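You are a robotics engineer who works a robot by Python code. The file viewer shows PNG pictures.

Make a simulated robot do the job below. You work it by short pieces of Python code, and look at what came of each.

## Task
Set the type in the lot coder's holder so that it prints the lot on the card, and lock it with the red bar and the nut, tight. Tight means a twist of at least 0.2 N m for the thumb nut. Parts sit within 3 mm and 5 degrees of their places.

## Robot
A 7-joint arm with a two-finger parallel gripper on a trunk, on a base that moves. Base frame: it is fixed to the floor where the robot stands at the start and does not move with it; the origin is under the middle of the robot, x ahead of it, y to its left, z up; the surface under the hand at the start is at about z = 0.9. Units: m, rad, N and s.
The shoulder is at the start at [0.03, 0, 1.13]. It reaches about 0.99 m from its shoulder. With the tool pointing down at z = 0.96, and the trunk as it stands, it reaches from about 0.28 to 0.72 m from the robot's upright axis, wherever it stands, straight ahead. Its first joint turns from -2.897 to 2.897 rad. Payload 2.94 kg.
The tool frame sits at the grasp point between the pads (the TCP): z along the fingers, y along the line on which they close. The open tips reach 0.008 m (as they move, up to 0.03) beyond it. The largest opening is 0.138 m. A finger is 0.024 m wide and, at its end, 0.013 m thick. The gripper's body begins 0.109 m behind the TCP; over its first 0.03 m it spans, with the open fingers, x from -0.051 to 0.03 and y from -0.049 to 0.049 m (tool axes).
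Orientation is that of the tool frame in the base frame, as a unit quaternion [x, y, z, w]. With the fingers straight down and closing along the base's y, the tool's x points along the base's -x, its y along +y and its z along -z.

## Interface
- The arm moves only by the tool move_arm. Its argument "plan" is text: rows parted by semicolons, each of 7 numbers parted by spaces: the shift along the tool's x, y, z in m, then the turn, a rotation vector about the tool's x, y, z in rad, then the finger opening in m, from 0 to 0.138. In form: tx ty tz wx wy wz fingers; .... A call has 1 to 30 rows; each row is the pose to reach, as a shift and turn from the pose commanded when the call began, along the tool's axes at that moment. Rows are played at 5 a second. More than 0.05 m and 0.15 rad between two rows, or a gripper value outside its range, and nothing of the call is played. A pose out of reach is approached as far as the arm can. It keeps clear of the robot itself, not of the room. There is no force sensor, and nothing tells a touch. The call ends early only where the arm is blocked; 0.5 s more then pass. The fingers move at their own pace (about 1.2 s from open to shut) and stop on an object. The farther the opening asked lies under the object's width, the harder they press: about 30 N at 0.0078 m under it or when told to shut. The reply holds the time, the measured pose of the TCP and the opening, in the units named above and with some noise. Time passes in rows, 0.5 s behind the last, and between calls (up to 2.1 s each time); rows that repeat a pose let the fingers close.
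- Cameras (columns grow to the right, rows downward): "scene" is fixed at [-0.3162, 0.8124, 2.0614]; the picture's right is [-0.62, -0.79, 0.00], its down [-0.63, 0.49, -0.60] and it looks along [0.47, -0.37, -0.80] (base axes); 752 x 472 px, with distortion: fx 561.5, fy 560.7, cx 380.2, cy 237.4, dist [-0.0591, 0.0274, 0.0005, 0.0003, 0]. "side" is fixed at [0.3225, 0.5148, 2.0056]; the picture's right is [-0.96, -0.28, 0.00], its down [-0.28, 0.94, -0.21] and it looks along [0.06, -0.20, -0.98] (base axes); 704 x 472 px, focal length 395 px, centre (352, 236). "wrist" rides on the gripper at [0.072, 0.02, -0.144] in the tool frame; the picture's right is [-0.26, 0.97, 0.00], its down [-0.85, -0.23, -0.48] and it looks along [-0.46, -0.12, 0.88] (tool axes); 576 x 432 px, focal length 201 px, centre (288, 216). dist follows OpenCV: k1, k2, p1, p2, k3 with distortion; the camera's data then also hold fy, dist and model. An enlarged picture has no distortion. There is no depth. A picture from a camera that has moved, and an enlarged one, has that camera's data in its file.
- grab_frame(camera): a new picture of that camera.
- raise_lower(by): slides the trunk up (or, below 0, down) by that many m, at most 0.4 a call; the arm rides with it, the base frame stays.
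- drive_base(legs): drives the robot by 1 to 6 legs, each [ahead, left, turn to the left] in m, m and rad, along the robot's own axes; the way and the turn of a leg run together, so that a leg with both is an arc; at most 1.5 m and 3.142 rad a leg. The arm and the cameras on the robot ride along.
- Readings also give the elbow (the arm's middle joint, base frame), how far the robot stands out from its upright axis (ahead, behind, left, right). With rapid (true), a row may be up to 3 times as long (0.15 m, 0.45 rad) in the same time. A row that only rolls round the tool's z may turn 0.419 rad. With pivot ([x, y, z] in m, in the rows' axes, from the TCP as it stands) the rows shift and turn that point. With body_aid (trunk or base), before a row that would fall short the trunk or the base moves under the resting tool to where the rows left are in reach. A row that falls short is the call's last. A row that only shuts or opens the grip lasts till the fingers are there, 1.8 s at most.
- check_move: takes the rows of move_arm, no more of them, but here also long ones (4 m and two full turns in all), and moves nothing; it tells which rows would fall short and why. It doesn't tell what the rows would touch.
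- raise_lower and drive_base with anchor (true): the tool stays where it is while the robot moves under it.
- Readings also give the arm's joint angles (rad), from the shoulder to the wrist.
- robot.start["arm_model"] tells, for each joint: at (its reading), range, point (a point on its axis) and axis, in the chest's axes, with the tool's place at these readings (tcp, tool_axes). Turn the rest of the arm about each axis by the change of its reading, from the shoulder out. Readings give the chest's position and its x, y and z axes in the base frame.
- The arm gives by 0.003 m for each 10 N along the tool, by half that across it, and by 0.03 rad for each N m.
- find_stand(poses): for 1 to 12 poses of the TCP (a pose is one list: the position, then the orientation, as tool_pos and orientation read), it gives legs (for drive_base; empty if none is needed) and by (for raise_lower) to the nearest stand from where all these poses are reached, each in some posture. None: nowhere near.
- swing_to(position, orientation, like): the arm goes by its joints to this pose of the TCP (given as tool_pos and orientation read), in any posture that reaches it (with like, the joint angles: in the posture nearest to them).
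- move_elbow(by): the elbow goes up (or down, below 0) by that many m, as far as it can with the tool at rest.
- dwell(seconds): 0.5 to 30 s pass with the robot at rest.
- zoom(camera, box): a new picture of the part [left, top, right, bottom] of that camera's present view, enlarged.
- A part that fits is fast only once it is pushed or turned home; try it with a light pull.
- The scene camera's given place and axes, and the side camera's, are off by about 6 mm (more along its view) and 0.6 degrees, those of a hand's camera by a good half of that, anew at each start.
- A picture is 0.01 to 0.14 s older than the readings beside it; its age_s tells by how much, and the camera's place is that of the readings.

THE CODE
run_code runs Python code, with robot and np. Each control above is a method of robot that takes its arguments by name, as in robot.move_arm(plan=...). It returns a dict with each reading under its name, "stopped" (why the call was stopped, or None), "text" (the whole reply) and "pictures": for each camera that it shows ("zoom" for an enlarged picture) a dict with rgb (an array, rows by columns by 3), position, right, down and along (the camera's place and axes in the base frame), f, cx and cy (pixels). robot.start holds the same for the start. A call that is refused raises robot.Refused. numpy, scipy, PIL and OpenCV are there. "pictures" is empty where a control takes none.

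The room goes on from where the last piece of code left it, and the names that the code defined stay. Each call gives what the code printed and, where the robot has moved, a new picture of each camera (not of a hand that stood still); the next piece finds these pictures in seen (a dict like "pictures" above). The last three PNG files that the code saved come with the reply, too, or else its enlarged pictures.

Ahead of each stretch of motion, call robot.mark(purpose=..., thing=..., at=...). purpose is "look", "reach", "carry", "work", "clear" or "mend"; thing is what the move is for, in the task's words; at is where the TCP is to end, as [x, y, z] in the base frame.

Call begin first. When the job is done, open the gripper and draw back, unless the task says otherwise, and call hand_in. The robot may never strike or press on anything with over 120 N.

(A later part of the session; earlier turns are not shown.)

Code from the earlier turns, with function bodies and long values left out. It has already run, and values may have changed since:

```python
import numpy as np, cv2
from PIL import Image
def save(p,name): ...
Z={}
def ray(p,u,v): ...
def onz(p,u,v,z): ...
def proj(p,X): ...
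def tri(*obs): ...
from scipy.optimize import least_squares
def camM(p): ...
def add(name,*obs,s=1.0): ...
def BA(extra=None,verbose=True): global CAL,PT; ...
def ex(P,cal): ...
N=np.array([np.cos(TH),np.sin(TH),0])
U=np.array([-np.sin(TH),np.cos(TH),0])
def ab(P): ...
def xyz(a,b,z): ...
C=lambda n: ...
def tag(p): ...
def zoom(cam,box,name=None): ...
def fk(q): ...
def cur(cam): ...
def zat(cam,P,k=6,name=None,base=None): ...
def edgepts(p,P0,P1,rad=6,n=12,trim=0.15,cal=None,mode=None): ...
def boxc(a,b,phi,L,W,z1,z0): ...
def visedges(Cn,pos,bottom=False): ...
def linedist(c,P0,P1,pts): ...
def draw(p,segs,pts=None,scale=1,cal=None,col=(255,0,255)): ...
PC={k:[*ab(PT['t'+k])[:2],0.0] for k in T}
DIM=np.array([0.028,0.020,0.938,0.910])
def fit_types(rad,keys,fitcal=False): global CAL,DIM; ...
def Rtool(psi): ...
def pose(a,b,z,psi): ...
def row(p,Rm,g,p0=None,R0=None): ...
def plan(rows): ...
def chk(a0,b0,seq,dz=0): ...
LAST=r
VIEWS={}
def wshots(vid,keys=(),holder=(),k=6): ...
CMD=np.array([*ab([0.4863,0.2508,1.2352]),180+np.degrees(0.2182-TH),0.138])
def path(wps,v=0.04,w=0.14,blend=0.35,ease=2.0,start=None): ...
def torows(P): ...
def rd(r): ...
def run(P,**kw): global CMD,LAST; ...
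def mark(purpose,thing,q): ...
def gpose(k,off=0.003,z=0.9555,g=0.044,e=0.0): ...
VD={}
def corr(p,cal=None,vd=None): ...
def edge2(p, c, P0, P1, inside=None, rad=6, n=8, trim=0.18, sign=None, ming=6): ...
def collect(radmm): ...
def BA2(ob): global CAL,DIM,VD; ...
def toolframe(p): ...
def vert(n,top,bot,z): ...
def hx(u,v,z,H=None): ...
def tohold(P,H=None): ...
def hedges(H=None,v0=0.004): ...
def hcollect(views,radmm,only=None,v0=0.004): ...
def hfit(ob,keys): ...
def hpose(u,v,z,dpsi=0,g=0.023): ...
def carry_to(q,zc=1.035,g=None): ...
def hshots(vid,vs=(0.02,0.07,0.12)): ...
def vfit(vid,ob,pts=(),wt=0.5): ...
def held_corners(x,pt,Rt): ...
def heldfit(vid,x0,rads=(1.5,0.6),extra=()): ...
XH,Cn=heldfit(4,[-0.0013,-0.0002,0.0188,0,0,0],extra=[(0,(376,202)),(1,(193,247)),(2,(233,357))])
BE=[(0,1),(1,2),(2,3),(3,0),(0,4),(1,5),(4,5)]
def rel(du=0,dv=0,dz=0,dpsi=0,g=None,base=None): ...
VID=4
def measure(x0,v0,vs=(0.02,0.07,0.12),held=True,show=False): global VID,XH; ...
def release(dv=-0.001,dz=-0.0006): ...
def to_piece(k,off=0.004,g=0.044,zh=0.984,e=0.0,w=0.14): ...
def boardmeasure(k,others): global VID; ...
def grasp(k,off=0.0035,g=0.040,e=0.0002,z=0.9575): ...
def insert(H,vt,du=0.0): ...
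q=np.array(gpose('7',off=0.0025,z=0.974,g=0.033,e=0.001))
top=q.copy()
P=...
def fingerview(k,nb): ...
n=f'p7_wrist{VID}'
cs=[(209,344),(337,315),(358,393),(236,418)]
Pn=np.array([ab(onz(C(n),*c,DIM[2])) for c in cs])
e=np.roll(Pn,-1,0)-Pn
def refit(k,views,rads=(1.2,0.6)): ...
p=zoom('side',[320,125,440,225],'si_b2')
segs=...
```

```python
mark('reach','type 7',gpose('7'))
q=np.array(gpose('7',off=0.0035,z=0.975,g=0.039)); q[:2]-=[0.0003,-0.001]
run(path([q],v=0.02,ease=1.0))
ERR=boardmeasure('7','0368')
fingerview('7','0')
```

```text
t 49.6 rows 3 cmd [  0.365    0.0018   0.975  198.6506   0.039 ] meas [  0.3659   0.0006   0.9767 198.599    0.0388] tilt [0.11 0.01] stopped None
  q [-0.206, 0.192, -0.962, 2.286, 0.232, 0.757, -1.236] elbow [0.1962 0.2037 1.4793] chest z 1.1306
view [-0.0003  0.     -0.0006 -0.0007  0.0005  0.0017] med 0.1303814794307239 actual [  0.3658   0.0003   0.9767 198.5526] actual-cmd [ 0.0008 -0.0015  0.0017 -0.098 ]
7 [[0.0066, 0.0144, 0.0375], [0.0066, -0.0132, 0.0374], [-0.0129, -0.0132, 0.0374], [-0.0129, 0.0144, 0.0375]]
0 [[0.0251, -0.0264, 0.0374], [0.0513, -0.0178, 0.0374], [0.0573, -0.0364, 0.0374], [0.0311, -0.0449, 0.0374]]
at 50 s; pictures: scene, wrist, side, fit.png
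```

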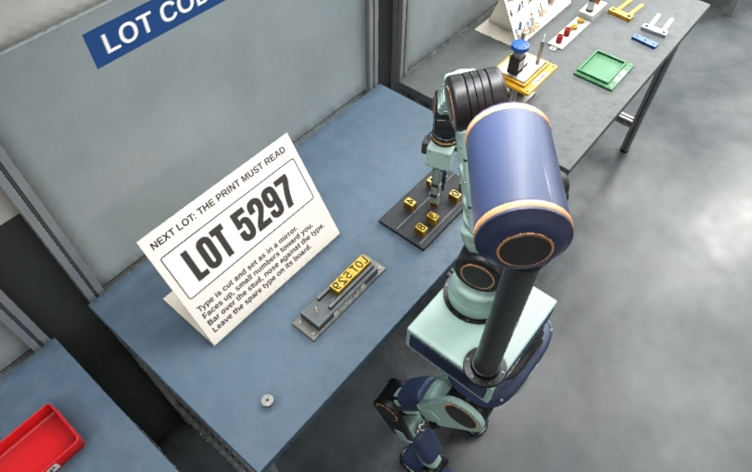

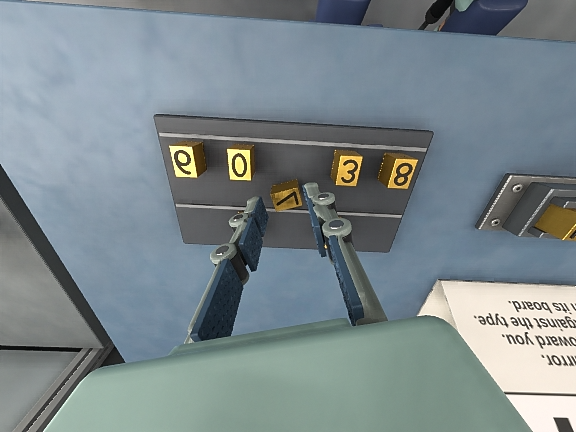

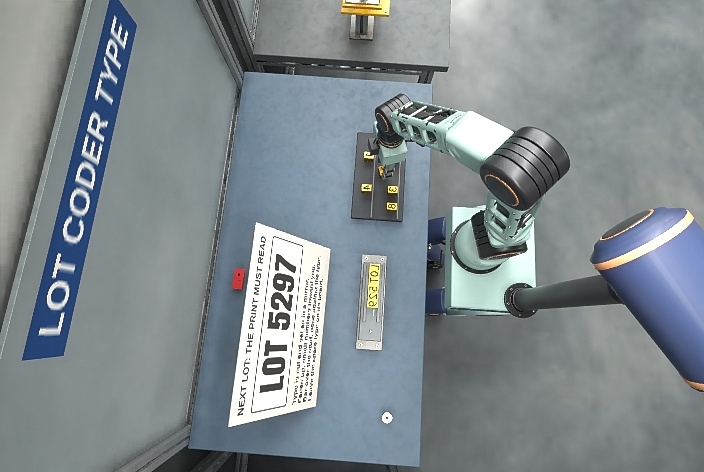

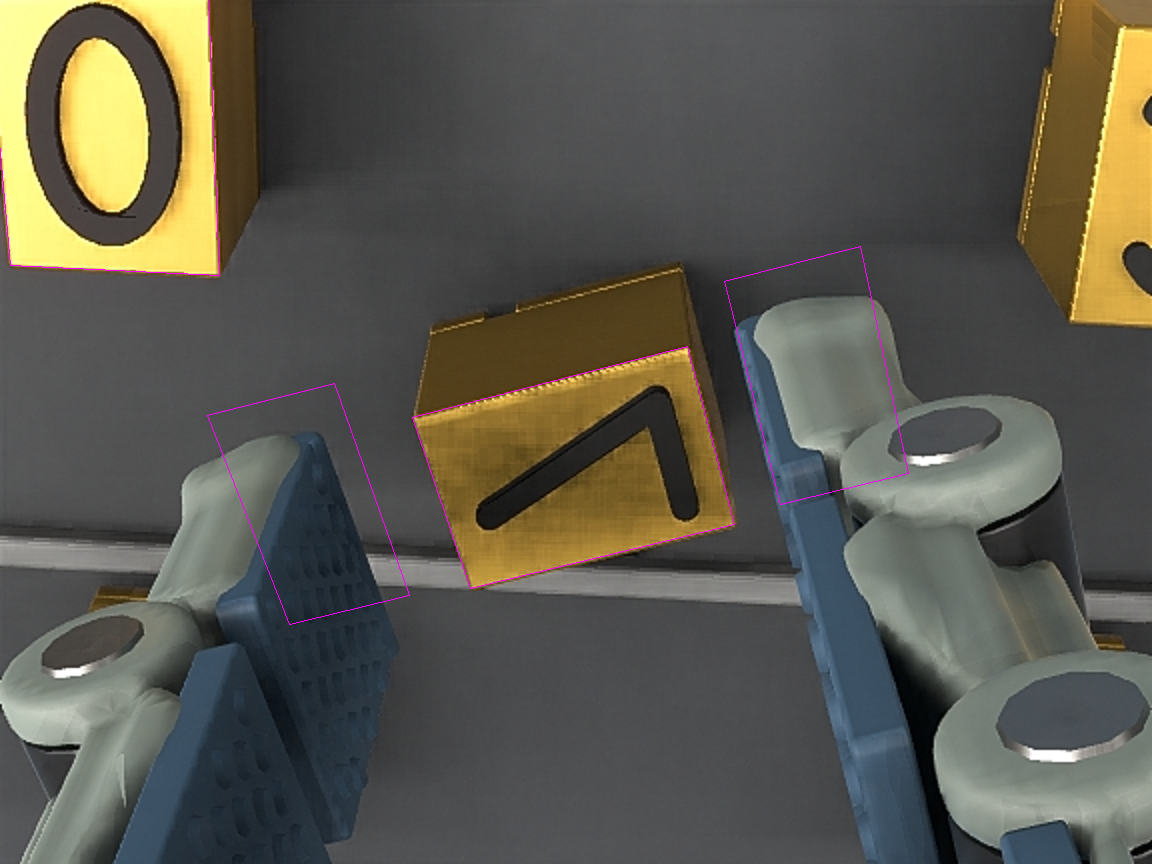

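```python
q=np.array(gpose('7',off=0.0035,z=0.9568,g=0.039,e=0.0002)); q[:2]-=ERR[:2]
r=run(path([q],v=0.01,ease=1.0)+[np.array([*q[:4],0.023])]*2)
assert 0.026<r['opening']<0.0295
mark('carry','type 7',hpose(0,0.0725,0.976))
q=hpose(0.0,0.078,0.9888)
run(carry_to(q)+[np.array(q)])
def measure2(x0,held=True):
    # near the stud end: use the rail ends, the stud and the screws
    global VID,XH
    VID+=1; ns=hshots(VID,(0.09,0.13))+[f'g{VID}']; VD[VID]=np.zeros(6)
    on=['inB','inF','outB','outF','endB','endF']
    for rad in (1.6,0.6):
        ob=hcollect(ns,rad,on,v0=0.088)
        vfit(VID,ob)
    segs=[e[:2] for e in hedges(v0=0.085).values()]; H=None
    if held:
        XH,Cn=heldfit(VID,x0); segs+=[(Cn[i],Cn[j]) for i,j in BE]; H=np.array([tohold(P) for P in Cn])
    s=zat('scene',hx(0,0.08,0.95),10,f's{VID}')
    im=Image.new('RGB',(1328,472)); im.paste(draw(Z[f'g{VID}'],segs),(0,0)); im.paste(draw(s,segs),(576,0)); im.save('fit.png')
    return H
H=measure2([-0.0035,-0.0002,0.0193,0,0,0])
```

```text
t 51.4 rows 5 cmd [  0.3644   0.0024   0.9568 198.6506   0.023 ] meas [  0.364    0.002    0.9592 198.5989   0.028 ] tilt [0.11 0.12] stopped None
  q [-0.159, 0.239, -0.925, 2.309, 0.298, 0.709, -1.299] elbow [0.2168 0.2019 1.4772] chest z 1.1306
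t 56.1 rows 23 cmd [ 0.3735  0.4128  0.9888 90.2233  0.023 ] meas [ 0.3742  0.4119  0.9882 90.0368  0.028 ] tilt [0.02 0.16] stopped None
  q [-0.546, 0.086, 0.087, 2.281, -0.009, 0.775, 2.217] elbow [0.1609 0.2488 1.4875] chest z 1.1306
view 17 [-0.0002  0.      0.0002 -0.0001  0.0005  0.0001] med 0.21765554504205584
view 17 [-0.0002 -0.      0.0002 -0.0001  0.0005  0.0001] med 0.21388722396576165
in hand [-0.0051 -0.0001  0.0195 -0.0001  0.0101 -0.0001] edges [(0, 1), (1, 2), (2, 3)]
top c [0.0001 0.0729 0.9694] bottom c [0.0001 0.0732 0.9434] yaw -0.3379773493035431 tool [0.0002 0.0779 0.9889]
at 56 s; pictures: scene, wrist, side, fit.png
```

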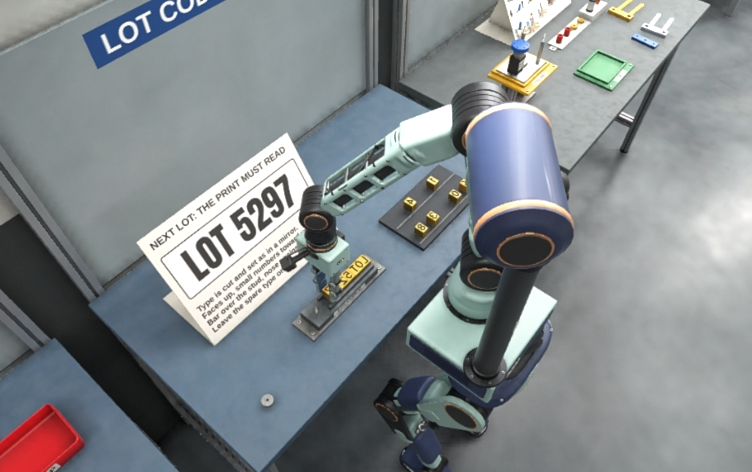

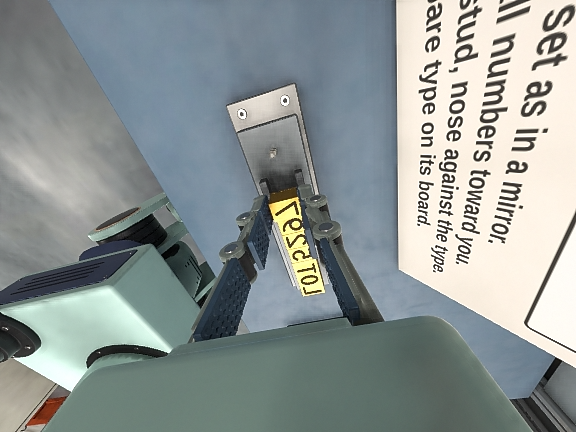

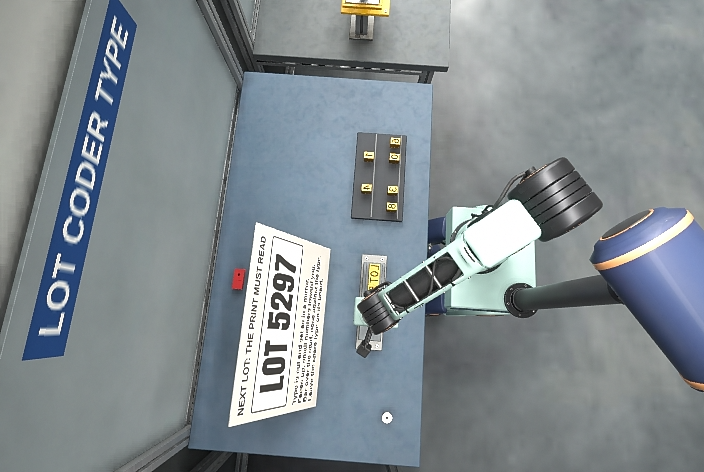

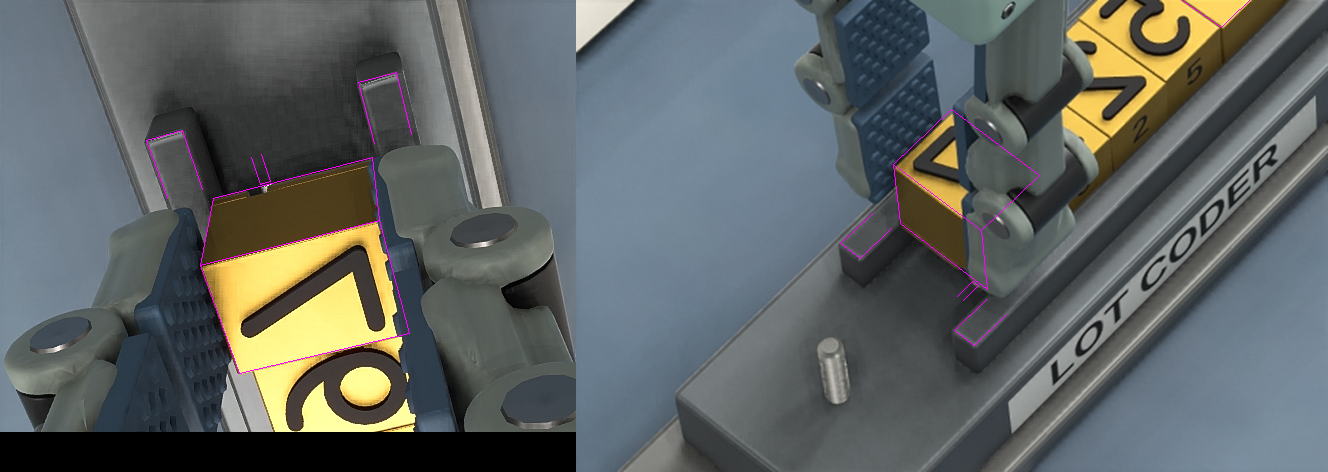

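```python
run(insert(H,0.0683,du=0.0))
H=measure2(XH)
```

```text
t 57.6 rows 6 cmd [ 0.3735  0.4068  0.9766 90.2233  0.023 ] meas [ 0.3742  0.408   0.9777 90.0372  0.028 ] tilt [0.12 0.39] stopped None
  q [-0.539, 0.101, 0.084, 2.306, -0.007, 0.733, 2.201] elbow [0.1682 0.2533 1.484 ] chest z 1.1306
view 18 [-0.0003  0.0003 -0.0003  0.0006  0.0004  0.    ] med 0.2069865790712321
view 18 [-0.0002  0.0003 -0.0001  0.0005  0.0004  0.    ] med 0.16741266645385824
in hand [-0.0052 -0.0001  0.0197 -0.0045  0.0067  0.0004] edges [(0, 1), (1, 2), (2, 3)]
top c [-0.0003  0.0689  0.9571] bottom c [-0.0002  0.0692  0.9311] yaw 0.10284046820926805 tool [-0.0002  0.074   0.9768]
at 58 s; pictures: scene, wrist, side, fit.png
```

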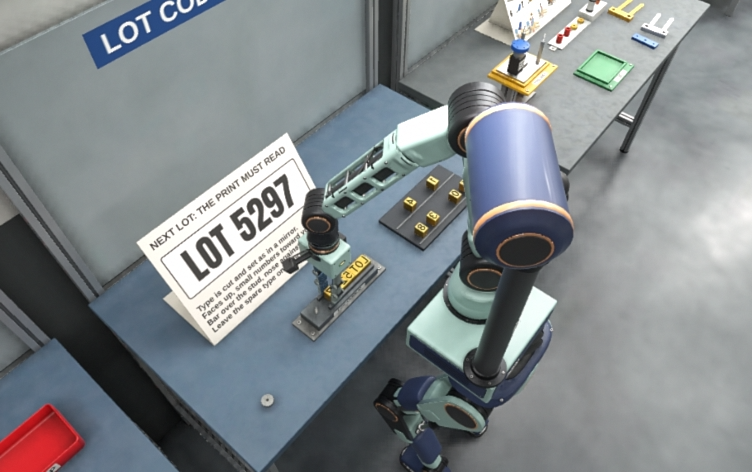

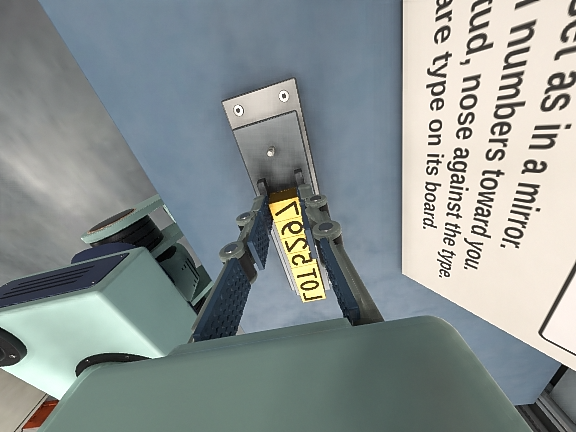

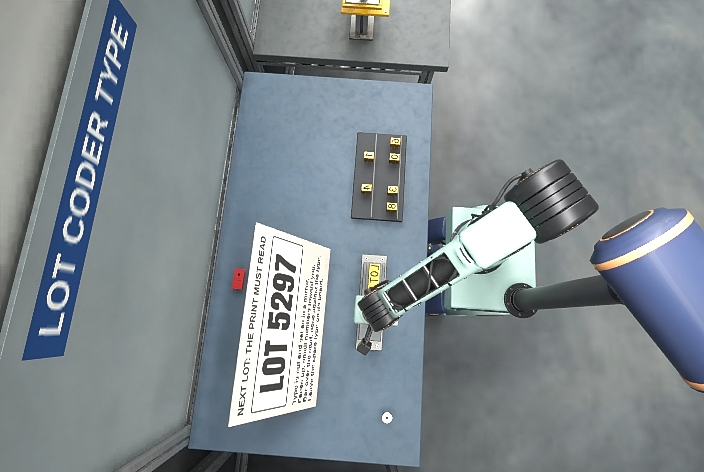

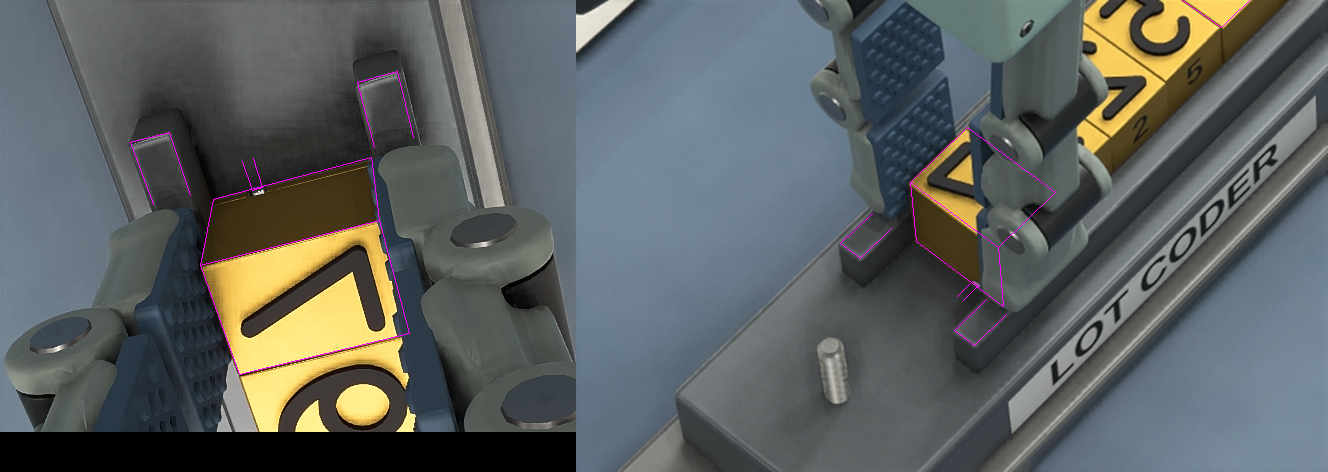

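```python
p=zoom('side',[200,250,280,305],'si_bar2')
print([ab(PT[k]) for k in ['bar1','bar2','bar3','bar4','barhole','cardTR','cardTL']])
draw(p,[(PT['bar%d'%i],PT['bar%d'%(i%4+1)]) for i in range(1,5)]).save('fit.png')
bc=[ab(PT['bar%d'%i]) for i in range(1,5)]; d=bc[2]+bc[3]-bc[0]-bc[1]; bang=np.degrees(np.arctan2(d[1],d[0])); print('bar angle',bang)
hb=ab(PT['barhole']); qb=[hb[0],hb[1]+0.005,0.964,bang+180,0.046]
g=0.046
PB=path([[CMD[0],CMD[1],1.02,CMD[3],0.04],[0.45,0.16,1.03,170,g],[0.60,0.11,1.02,230,g],[0.748,0.13,1.0,qb[3],g],[qb[0],qb[1],0.995,qb[3],g],qb],v=0.04,blend=0.5)
print(np.array(PB),len(PB))
print(robot.check_move(plan=plan(torows(PB[::2]+[PB[-1],np.array([*qb[:2],0.932,*qb[3:]])])))['text'])
# clearance of hand parts from the card and the wall
def card_d(P):
    q=ab(P); A=np.array([0.502,0.902]); B=np.array([0.652,1.167]); t=np.clip((q[[0,2]]-A)@(B-A)/((B-A)@(B-A)),0,1)
    return np.hypot(np.linalg.norm(q[[0,2]]-A-t*(B-A)),max(0.237-q[1],0,q[1]-0.657))
HP_=[[x,y,z] for x in(-0.051,0.03) for y in(-0.049,0.049) for z in(-0.109,-0.18)]+[[x,y,z] for x in(0.055,0.095) for y in(0,0.045) for z in(-0.13,-0.17)]+[[x,y,z] for x in(-.014,.014) for y in(-.048,.048) for z in(0.03,-0.05)]+[[0.045*np.cos(t),0.045*np.sin(t),z] for t in np.arange(0,6.2,.5) for z in(-0.2,-0.24,-0.28)]
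for q in PB+[np.array([*qb[:2],0.932,*qb[3:]])]:
    W=np.array(HP_)@Rtool(np.radians(q[3])).T+xyz(*q[:3]); print(round(min(card_d(w) for w in W),3),round(0.838-max(W@N),3),end=' | ')
```

```text
[array([0.7623, 0.3152, 0.9125]), array([0.7348, 0.315 , 0.9124]), array([0.735 , 0.3704, 0.9125]), array([0.7628, 0.3703, 0.9127]), array([0.7487, 0.3307, 0.9126]), array([0.65  , 0.2389, 1.1665]), array([0.6514, 0.6573, 1.1667])]
bar angle 89.60738840620277
[[  0.3735   0.4068   0.9934  90.2233   0.0296]
 [  0.3782   0.3919   1.02    95.0563   0.0401]
 [  0.3855   0.3681   1.0216 102.7591   0.0409]
 [  0.3929   0.3442   1.0225 110.4618   0.0415]
 [  0.4003   0.3204   1.0235 118.1645   0.0421]
 [  0.4077   0.2966   1.0245 125.8673   0.0427]
 [  0.4151   0.2727   1.0254 133.57     0.0433]
 [  0.4225   0.2489   1.0264 141.2727   0.0438]
 [  0.4302   0.2256   1.0273 148.9755   0.0444]
 [  0.4396   0.2047   1.0279 156.6782   0.0449]
 [  0.451    0.1867   1.0281 164.3809   0.0453]
 [  0.4642   0.1715   1.0279 172.0837   0.0456]
 [  0.4791   0.1587   1.0275 179.7864   0.0458]
 [  0.4956   0.1481   1.0267 187.4891   0.0459]
 [  0.5134   0.1396   1.0257 195.1919   0.046 ]
 [  0.5323   0.1327   1.0245 202.8946   0.046 ]
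 [  0.5522   0.127    1.023  210.5973   0.046 ]
 [  0.5732   0.1224   1.0213 218.3001   0.046 ]
 [  0.5953   0.1191   1.0192 226.0028   0.046 ]
 [  0.6188   0.1173   1.0168 233.7055   0.046 ]
 [  0.6442   0.1175   1.0138 241.4083   0.046 ]
 [  0.6715   0.1197   1.0103 249.111    0.046 ]
 [  0.7002   0.1268   1.0064 256.8137   0.046 ]
 [  0.7288   0.1456   1.0022 264.4403   0.046 ]
 [  0.7453   0.1796   0.9992 268.8316   0.046 ]
 [  0.7483   0.2177   0.9979 269.6074   0.046 ]
 [  0.7484   0.2561   0.9969 269.6074   0.046 ]
 [  0.7486   0.2945   0.996  269.6074   0.046 ]
 [  0.7487   0.3307   0.9921 269.6074   0.046 ]
 [  0.7487   0.3357   0.9714 269.6074   0.046 ]
 [  0.7487   0.3357   0.964  269.6074   0.046 ]] 31
every row is in reach
0.1 0.415 | 0.108 0.407 | 0.102 0.393 | 0.096 0.381 | 0.091 0.37 | 0.087 0.361 | 0.083 0.352 | 0.08 0.345 | 0.077 0.339 | 0.074 0.332 | 0.069 0.325 | 0.065 0.317 | 0.062 0.308 | 0.06 0.285 | 0.059 0.263 | 0.06 0.24 | 0.063 0.217 | 0.061 0.194 | 0.056 0.172 | 0.052 0.149 | 0.051 0.126 | 0.055 0.103 | 0.054 0.078 | 0.051 0.056 | 0.047 0.043 | 0.049 0.04 | 0.049 0.04 | 0.048 0.04 | 0.048 0.04 | 0.05 0.04 | 0.052 0.04 | 0.052 0.04 |
at 58 s; pictures: scene, wrist, side, fit.png
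```

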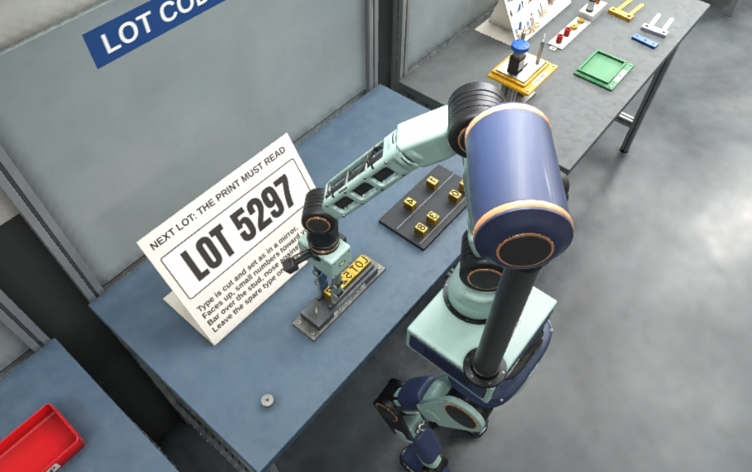

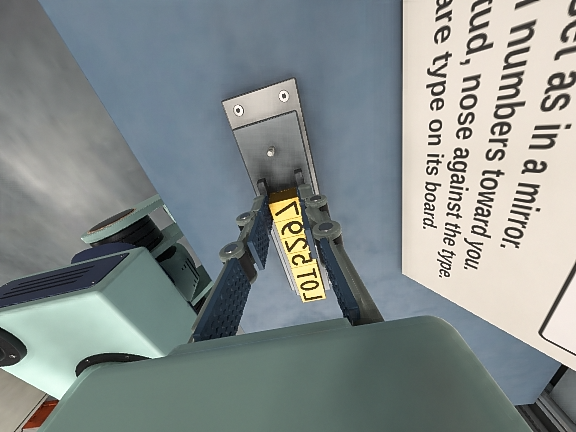

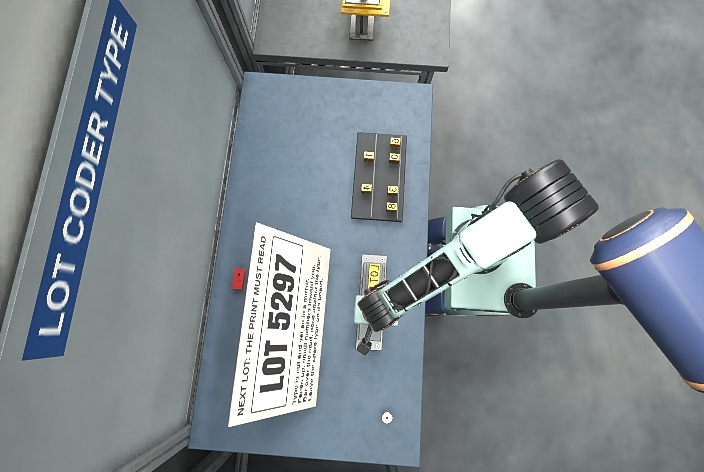

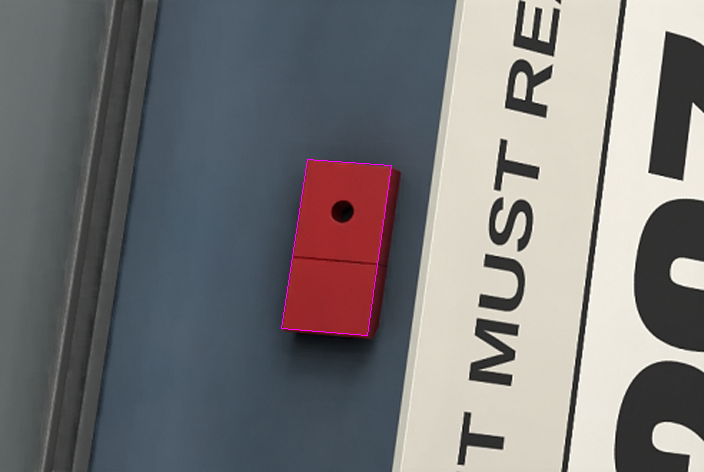

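```python
mark('clear','type 7',CMD)
run([rel(0,0.0008,0,g=0.038)])
mark('reach','red bar',[qb[0],qb[1],0.933])
P=path([[CMD[0],CMD[1],1.02,CMD[3],0.04],[0.45,0.155,1.03,170,g],[0.60,0.105,1.02,230,g],[0.747,0.115,1.0,qb[3],g],[0.748,0.20,0.998,qb[3],g]],v=0.04,w=0.145,blend=0.5)
print(len(P))
r=run(P)
def armpts(r):
    p,Rm,pts=fk(r['joint angles']); A=np.array(r['chest axes']).T
    return [A@x+np.array(r['chest position']) for x in pts]
print([ab(x) for x in armpts(r)])
```

```text
t 58.2 rows 1 cmd [ 0.3735  0.4076  0.9766 90.2233  0.038 ] meas [ 0.3742  0.4072  0.9774 90.0367  0.0377] tilt [-0.07  0.09] stopped None
  q [-0.539, 0.103, 0.082, 2.304, -0.012, 0.737, 2.206] elbow [0.1641 0.2503 1.4853] chest z 1.1306
26
t 63.9 rows 26 cmd [  0.748    0.2      0.998  269.6074   0.046 ] meas [  0.7488   0.1995   0.9978 269.7142   0.0456] tilt [ 0.04 -0.41] stopped None
  q [0.01, 0.869, -0.031, 0.991, 0.019, 1.279, -1.597] elbow [0.4038 0.2103 1.3359] chest z 1.1304
[array([0.1051, 0.2126, 0.9904]), array([0.1051, 0.2126, 1.1304]), array([0.1876, 0.2122, 1.2001]), array([0.4021, 0.2102, 1.3367]), array([0.5191, 0.2074, 1.3375]), array([0.7472, 0.2002, 1.2697]), array([0.7474, 0.1998, 1.1997])]
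at 64 s; pictures: scene, wrist, side
```

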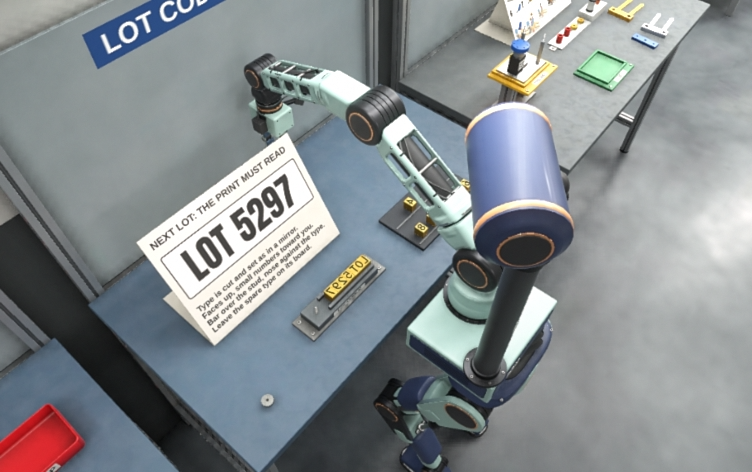

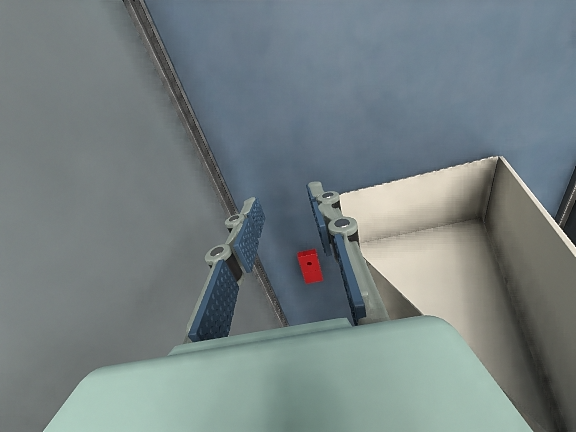

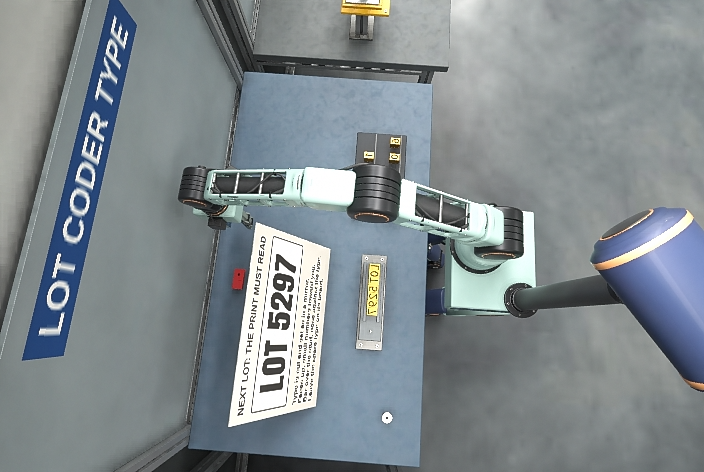

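```python
VID+=1; b=cur('wrist'); b['vid']=VID; Z[f'w{VID}']=b
zat('wrist',PT['barhole'],6,'barA',b)['vid']=VID
r=run(path([[qb[0],qb[1],0.99,qb[3],0.046],qb],v=0.035,blend=0.9))
print([ab(x) for x in armpts(r)])
VID+=1; b=cur('wrist'); b['vid']=VID; Z[f'w{VID}']=b
zat('wrist',PT['barhole']+0.01*U,4,'barB',b)['vid']=VID
segs=[(PT['bar%d'%i],PT['bar%d'%(i%4+1)]) for i in range(1,5)]
draw(Z['barA'],segs,scale=2).save('fit.png'); draw(Z['barB'],segs,scale=2).save('fit2.png')
Image.fromarray(zoom('scene',[150,80,350,220])['rgb']).save('fit3.png')
```

```text
t 65.6 rows 7 cmd [  0.7487   0.3357   0.964  269.6074   0.046 ] meas [  0.7489   0.3375   0.9661 269.7864   0.0456] tilt [ 0.05 -0.25] stopped None
  q [-0.204, 0.944, -0.044, 0.939, 0.031, 1.257, -1.391] elbow [0.4105 0.2761 1.3124] chest z 1.129
[array([0.1055, 0.2137, 0.989 ]), array([0.1055, 0.2137, 1.129 ]), array([0.1911, 0.2319, 1.1923]), array([0.4107, 0.277 , 1.3124]), array([0.5257, 0.2983, 1.3106]), array([0.749 , 0.3371, 1.2377]), array([0.7492, 0.3368, 1.1677])]
at 66 s; pictures: scene, wrist, side, fit.png, fit2.png, fit3.png
```

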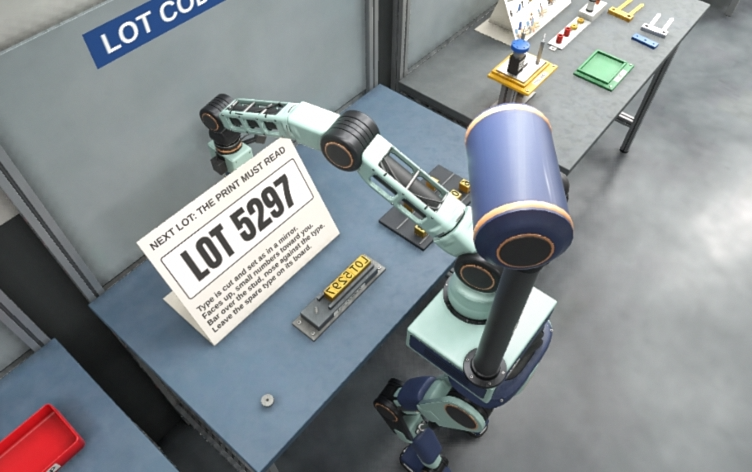

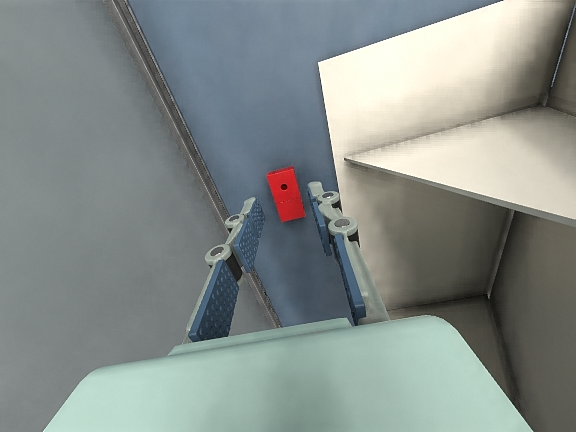

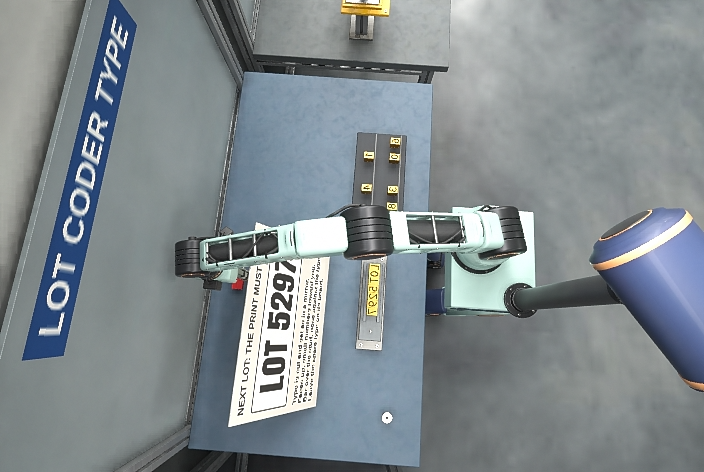

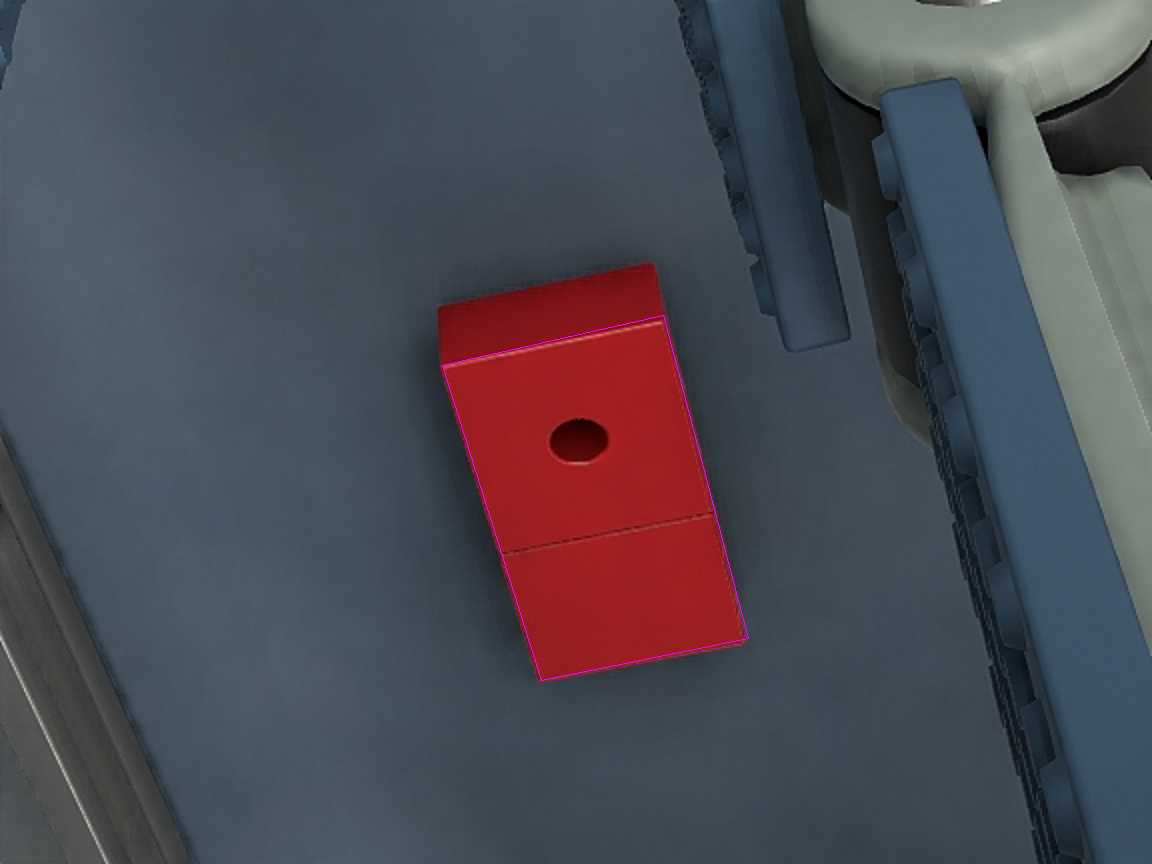

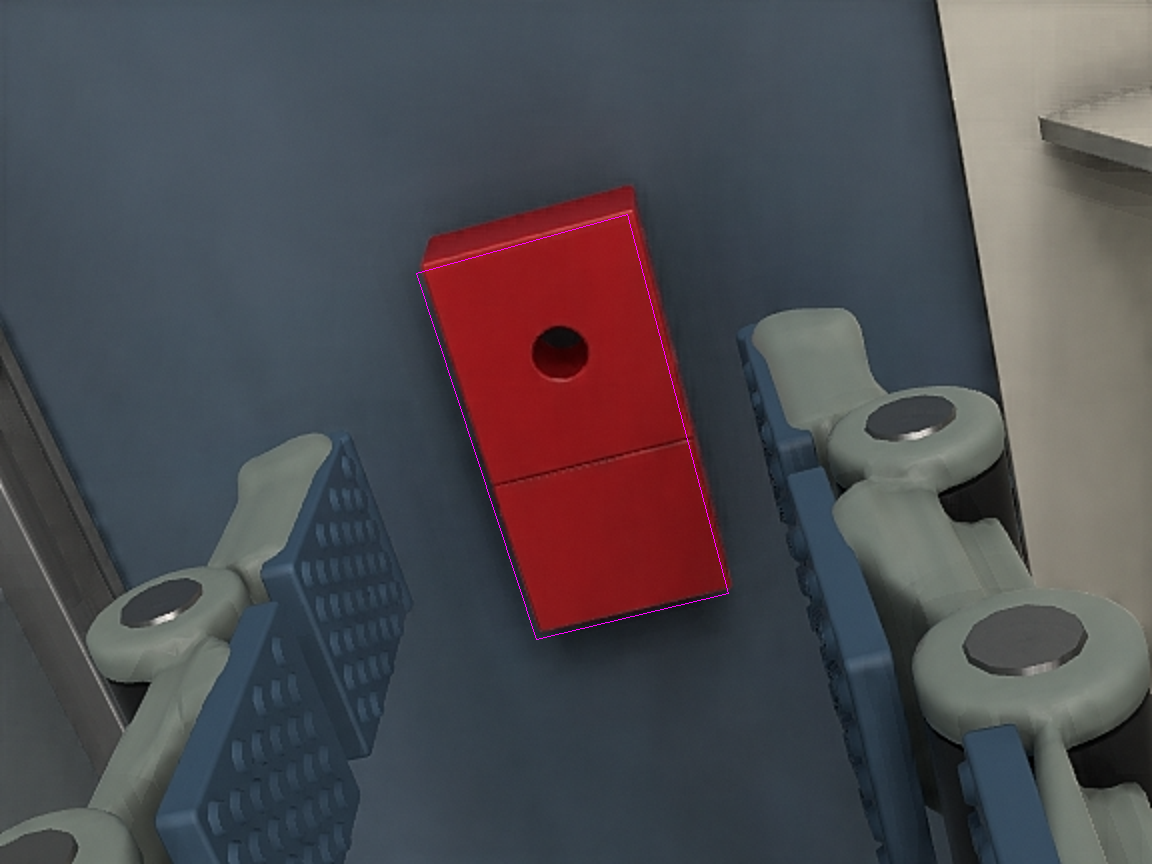

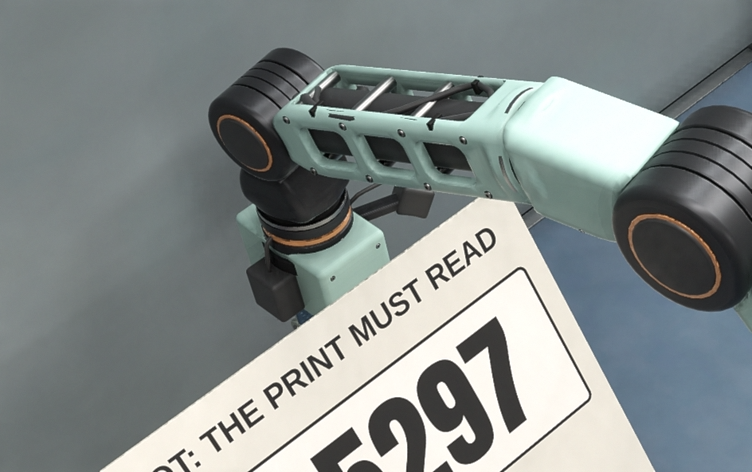

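```python
A_=[(443,367),(665,321),(748,642),(541,681),(579,441),(439,308),(654,264)]
B_=[(423,265),(635,209),(731,588),(541,631),(560,353),(430,237),(633,186)]
S_=[(308,160),(391,166),(369,337),(283,329),(342,210),None,(400,171)]
for a_,b_,s_ in zip(A_,B_,S_):
    ob=[(C('barA'),a_[0]/2,a_[1]/2),(C('barB'),b_[0]/2,b_[1]/2)]
    X,e=tri(*ob); print(ab(X),e, ab(tri(*ob,(C('si_bar'),*s_))[0]) if s_ else '')
pt,Rt=toolframe(Z['barB']); print('tool',ab(pt),CMD)
for z in (0.912,0.914):
    Q=np.array([onz(C('barB'),b_[0]/2,b_[1]/2,z) for b_ in B_[:5]]); print(z,(Q-pt)@Rt)
print(vert('barA',(443/2,367/2),(439/2,308/2),0.913),vert('barA',(665/2,321/2),(654/2,264/2),0.913))
```

```text
[0.7615 0.3138 0.9142] [0.0006, 0.0006] [0.7619 0.3148 0.9127]
[0.7342 0.314  0.9145] [0.0005, 0.0005] [0.7344 0.3148 0.9134]
[0.7347 0.3682 0.9151] [0.0003, 0.0003] [0.7348 0.3704 0.9123]
[0.7621 0.368  0.9148] [0.0005, 0.0005] [0.7626 0.37   0.9124]
[0.7482 0.3293 0.9147] [0.0005, 0.0005] [0.7485 0.3303 0.9133]
[0.7614 0.3134 0.9035] [0.0006, 0.0006] 
[0.7342 0.314  0.9035] [0.0005, 0.0005] [0.7344 0.3149 0.9021]
tool [0.7481 0.3358 0.9639] [  0.7487   0.3357   0.964  269.6074   0.046 ]
0.912 [[ 0.0211 -0.0133  0.052 ]
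 [ 0.021   0.0142  0.052 ]
 [-0.0342  0.0138  0.0517]
 [-0.0339 -0.0137  0.0518]
 [ 0.0053  0.0001  0.052 ]]
0.914 [[ 0.0216 -0.013   0.0501]
 [ 0.0216  0.0143  0.05  ]
 [-0.0331  0.0139  0.0497]
 [-0.0328 -0.0134  0.0498]
 [ 0.006   0.0004  0.05  ]]
(np.float64(0.011299999999999977), np.float64(0.0973024744224626)) (np.float64(0.011099999999999999), np.float64(0.04726840165355674))
at 66 s; pictures: none, as the robot has not moved
```

```python
q=np.array([qb[0]-0.0002,qb[1]-0.0005,0.933,qb[3]-0.3,0.042])
r=run(path([q],v=0.012,ease=1.0)+[np.array([*q[:4],0.022])]*2)
VID+=1; b=cur('wrist'); b['vid']=VID; Z[f'w{VID}']=b
p=zoom('wrist',[235,160,343,241],'barG'); p['vid']=VID
Image.fromarray(p['rgb']).resize((1152,864),Image.BICUBIC).save('fit.png')
print(ab(toolframe(p)[0]))
```

```text
t 67.7 rows 6 cmd [  0.7485   0.3352   0.933  269.3074   0.022 ] meas [  0.7495   0.334    0.934  269.3027   0.0282] tilt [ 0.14 -0.18] stopped None
  q [-0.201, 0.976, -0.042, 0.972, 0.031, 1.194, -1.386] elbow [0.4165 0.2775 1.3011] chest z 1.129
[0.7495 0.334  0.9331]
at 68 s; pictures: scene, wrist, side, fit.png
```

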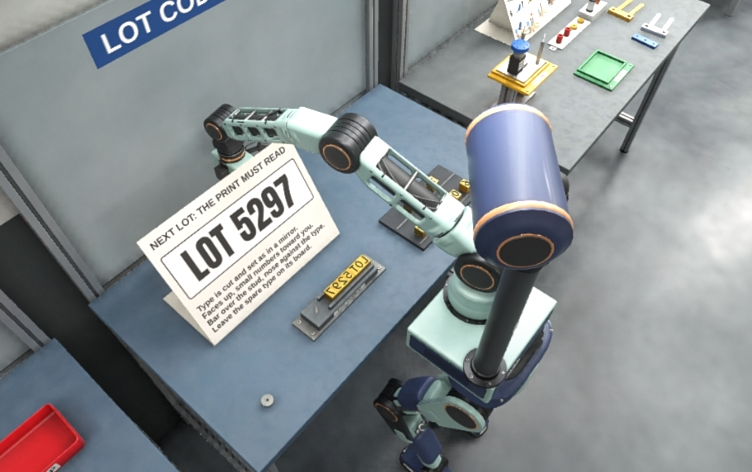

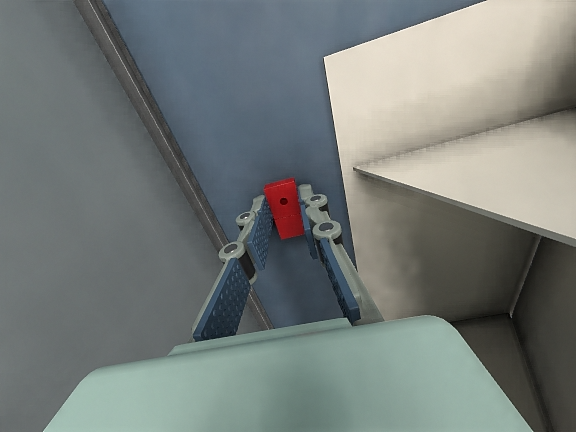

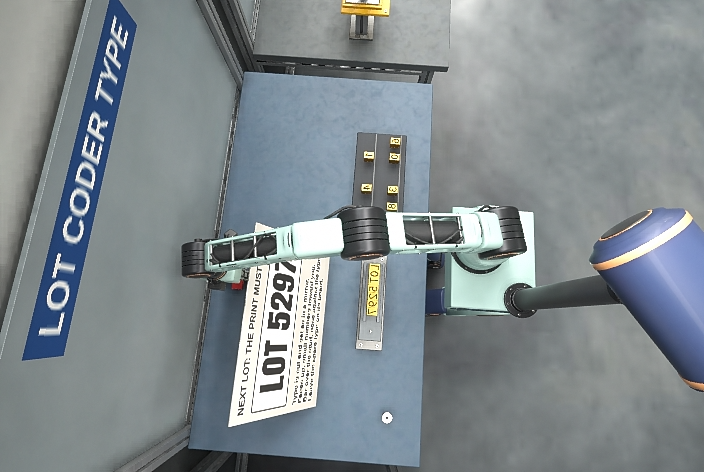

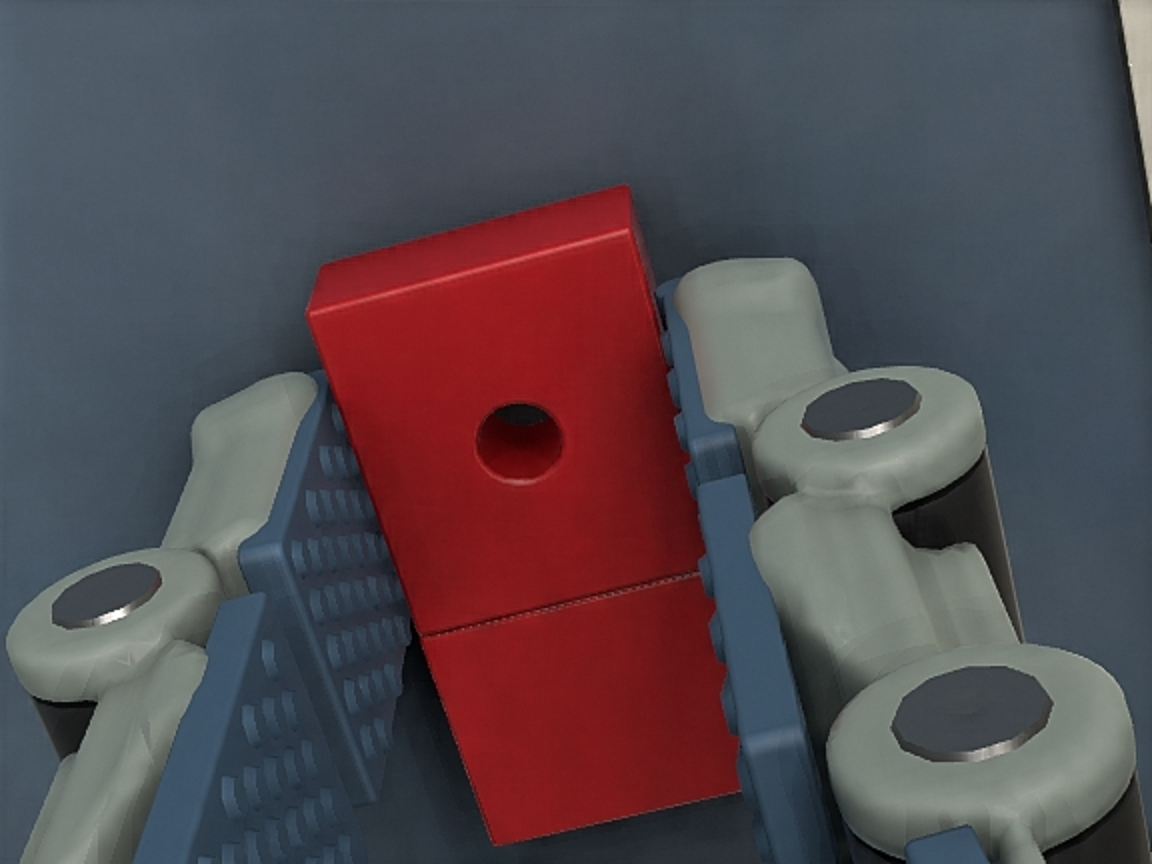

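```python
pt,Rt=toolframe(Z['barG']); cG=C('barG')
def ontool(c,pt,Rt,u,v,zt):
    o,d=ray(c,u,v); o=Rt.T@(o-pt); d=Rt.T@d; return o+d*(zt-o[2])/d[2]
for zt in (0.019,0.0205):
    print(np.array([ontool(cG,pt,Rt,u/2,v/2,zt) for u,v in [(307,315),(633,228),(495,845),(519,443)]]))
hole_t=ontool(cG,pt,Rt,519/2,443/2,0.0198); print(hole_t)
g=0.022
q=hpose(0.0,0.1205-hole_t[0],0.992,g=g)
top=[q[0],q[1]+0.002,1.008,q[3],g]
P=path([[CMD[0],CMD[1],0.998,CMD[3],g],[0.747,0.115,1.0,CMD[3],g],[0.60,0.105,1.02,230,g],[0.45,0.155,1.025,170,g],[0.385,0.36,1.025,105,g],[q[0],q[1]+0.002,1.022,q[3],g],top],v=0.045,w=0.148,blend=0.5)+path([q],v=0.01,ease=1.0,start=top)+[np.array(q)]
print(len(P))
for x in P:
    W=np.array(HP_+[[-0.036,0.014,0.03],[-0.036,-0.014,0.03]])@Rtool(np.radians(x[3])).T+xyz(*x[:3]); print(x[:4],round(min(card_d(w) for w in W),3),round(0.838-max(W@N),3))
```

```text
[[ 0.0195 -0.0135  0.019 ]
 [ 0.0197  0.0139  0.019 ]
 [-0.0348 -0.0133  0.019 ]
 [ 0.004   0.      0.019 ]]
[[ 0.019  -0.0138  0.0205]
 [ 0.0192  0.0138  0.0205]
 [-0.0358 -0.0136  0.0205]
 [ 0.0034 -0.0002  0.0205]]
[ 0.0037 -0.0001  0.0198]
33
[  0.7485   0.3352   0.9524 269.3074] 0.054 0.04
[  0.7484   0.3233   0.993  269.3074] 0.047 0.04
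[  0.7481   0.2799   0.9985 269.3074] 0.048 0.04
[  0.7478   0.2355   0.9989 269.3074] 0.049 0.041
[  0.7475   0.1911   0.9993 269.3074] 0.049 0.041
[  0.7389   0.148    1.0008 267.0918] 0.056 0.048
[  0.7107   0.1195   1.0049 259.5887] 0.064 0.07
[  0.6794   0.1108   1.0092 251.2275] 0.066 0.096
[  0.6492   0.1092   1.0131 242.8662] 0.06 0.122
[  0.6214   0.1101   1.0162 234.505 ] 0.059 0.147
[  0.5957   0.1129   1.0185 226.1438] 0.061 0.172
[  0.5717   0.1171   1.0202 217.7826] 0.065 0.196
[  0.5491   0.1226   1.0215 209.4214] 0.067 0.22
[  0.5277   0.1291   1.0224 201.0602] 0.064 0.245
[  0.5073   0.1369   1.0231 192.6989] 0.063 0.27
[  0.4885   0.1472   1.0237 184.3377] 0.063 0.295
[  0.4714   0.1599   1.0241 175.9765] 0.064 0.312
[  0.456    0.1754   1.0245 167.6153] 0.067 0.322
[  0.4425   0.1939   1.0248 159.2541] 0.071 0.33
[  0.4314   0.2161   1.025  150.8929] 0.076 0.338
[  0.4225   0.2416   1.025  142.5316] 0.08 0.345
[  0.4142   0.268    1.025  134.1704] 0.084 0.353
[  0.4058   0.2944   1.025  125.8092] 0.089 0.363
[  0.3975   0.3209   1.025  117.448 ] 0.094 0.374
[  0.3893   0.3508   1.0248 109.0868] 0.1 0.386
[  0.3818   0.3888   1.024  100.7471] 0.107 0.399
[ 0.3762  0.4311  1.0227 93.7773] 0.112 0.41
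[ 0.3734  0.4535  1.0165 90.2392] 0.112 0.415
[ 0.3734  0.4536  1.008  90.2233] 0.108 0.415
[ 0.3734  0.4528  1.0018 90.2233] 0.105 0.415
[ 0.3734  0.4519  0.9947 90.2233] 0.101 0.415
[ 0.3734  0.4516  0.992  90.2233] 0.1 0.415
[ 0.3734  0.4516  0.992  90.2233] 0.1 0.415
at 68 s; pictures: none, as the robot has not moved
```

```python
mark('carry','red bar',hpose(0,0.1205-hole_t[0],0.9625))
P=P[:28]+[np.array([q[0],q[1]+0.001,1.004,q[3],g]),np.array([q[0],q[1],0.996,q[3],g])]
r=run(P)
def snap(boxes):
    global VID
    VID+=1; b=cur('wrist'); b['vid']=VID; Z[f'w{VID}']=b; VIEWS[VID]=LAST; out=[]
    for i,bx in enumerate(boxes):
        p=zoom('wrist',bx,f'z{i}_{VID}'); p['vid']=VID; out.append(f'z{i}_{VID}')
    return out
ns=snap([[235,160,343,241],[200,100,360,220],[255,225,363,306]])
segs=[e[:2] for e in hedges(v0=0.0).values()]
im=Image.new('RGB',(1152,904)); 
for i,n in enumerate(ns): im.paste(draw(Z[n],segs),((i%2)*576,(i//2)*432))
s=zat('scene',hx(0,0.11,0.96),10,f's{VID}'); im.paste(draw(s,segs).crop((88,0,664,472)),(576,432)); im.save('fit.png')
```

```text
t 74.1 rows 30 cmd [ 0.3734  0.4516  0.996  90.2233  0.022 ] meas [ 0.3738  0.4512  0.9956 90.3589  0.0282] tilt [ 0.07 -0.09] stopped None
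  q [-0.627, 0.129, 0.103, 2.197, -0.021, 0.817, 2.313] elbow [0.1664 0.2612 1.4859] chest z 1.1311
at 74 s; pictures: scene, wrist, side, fit.png
```

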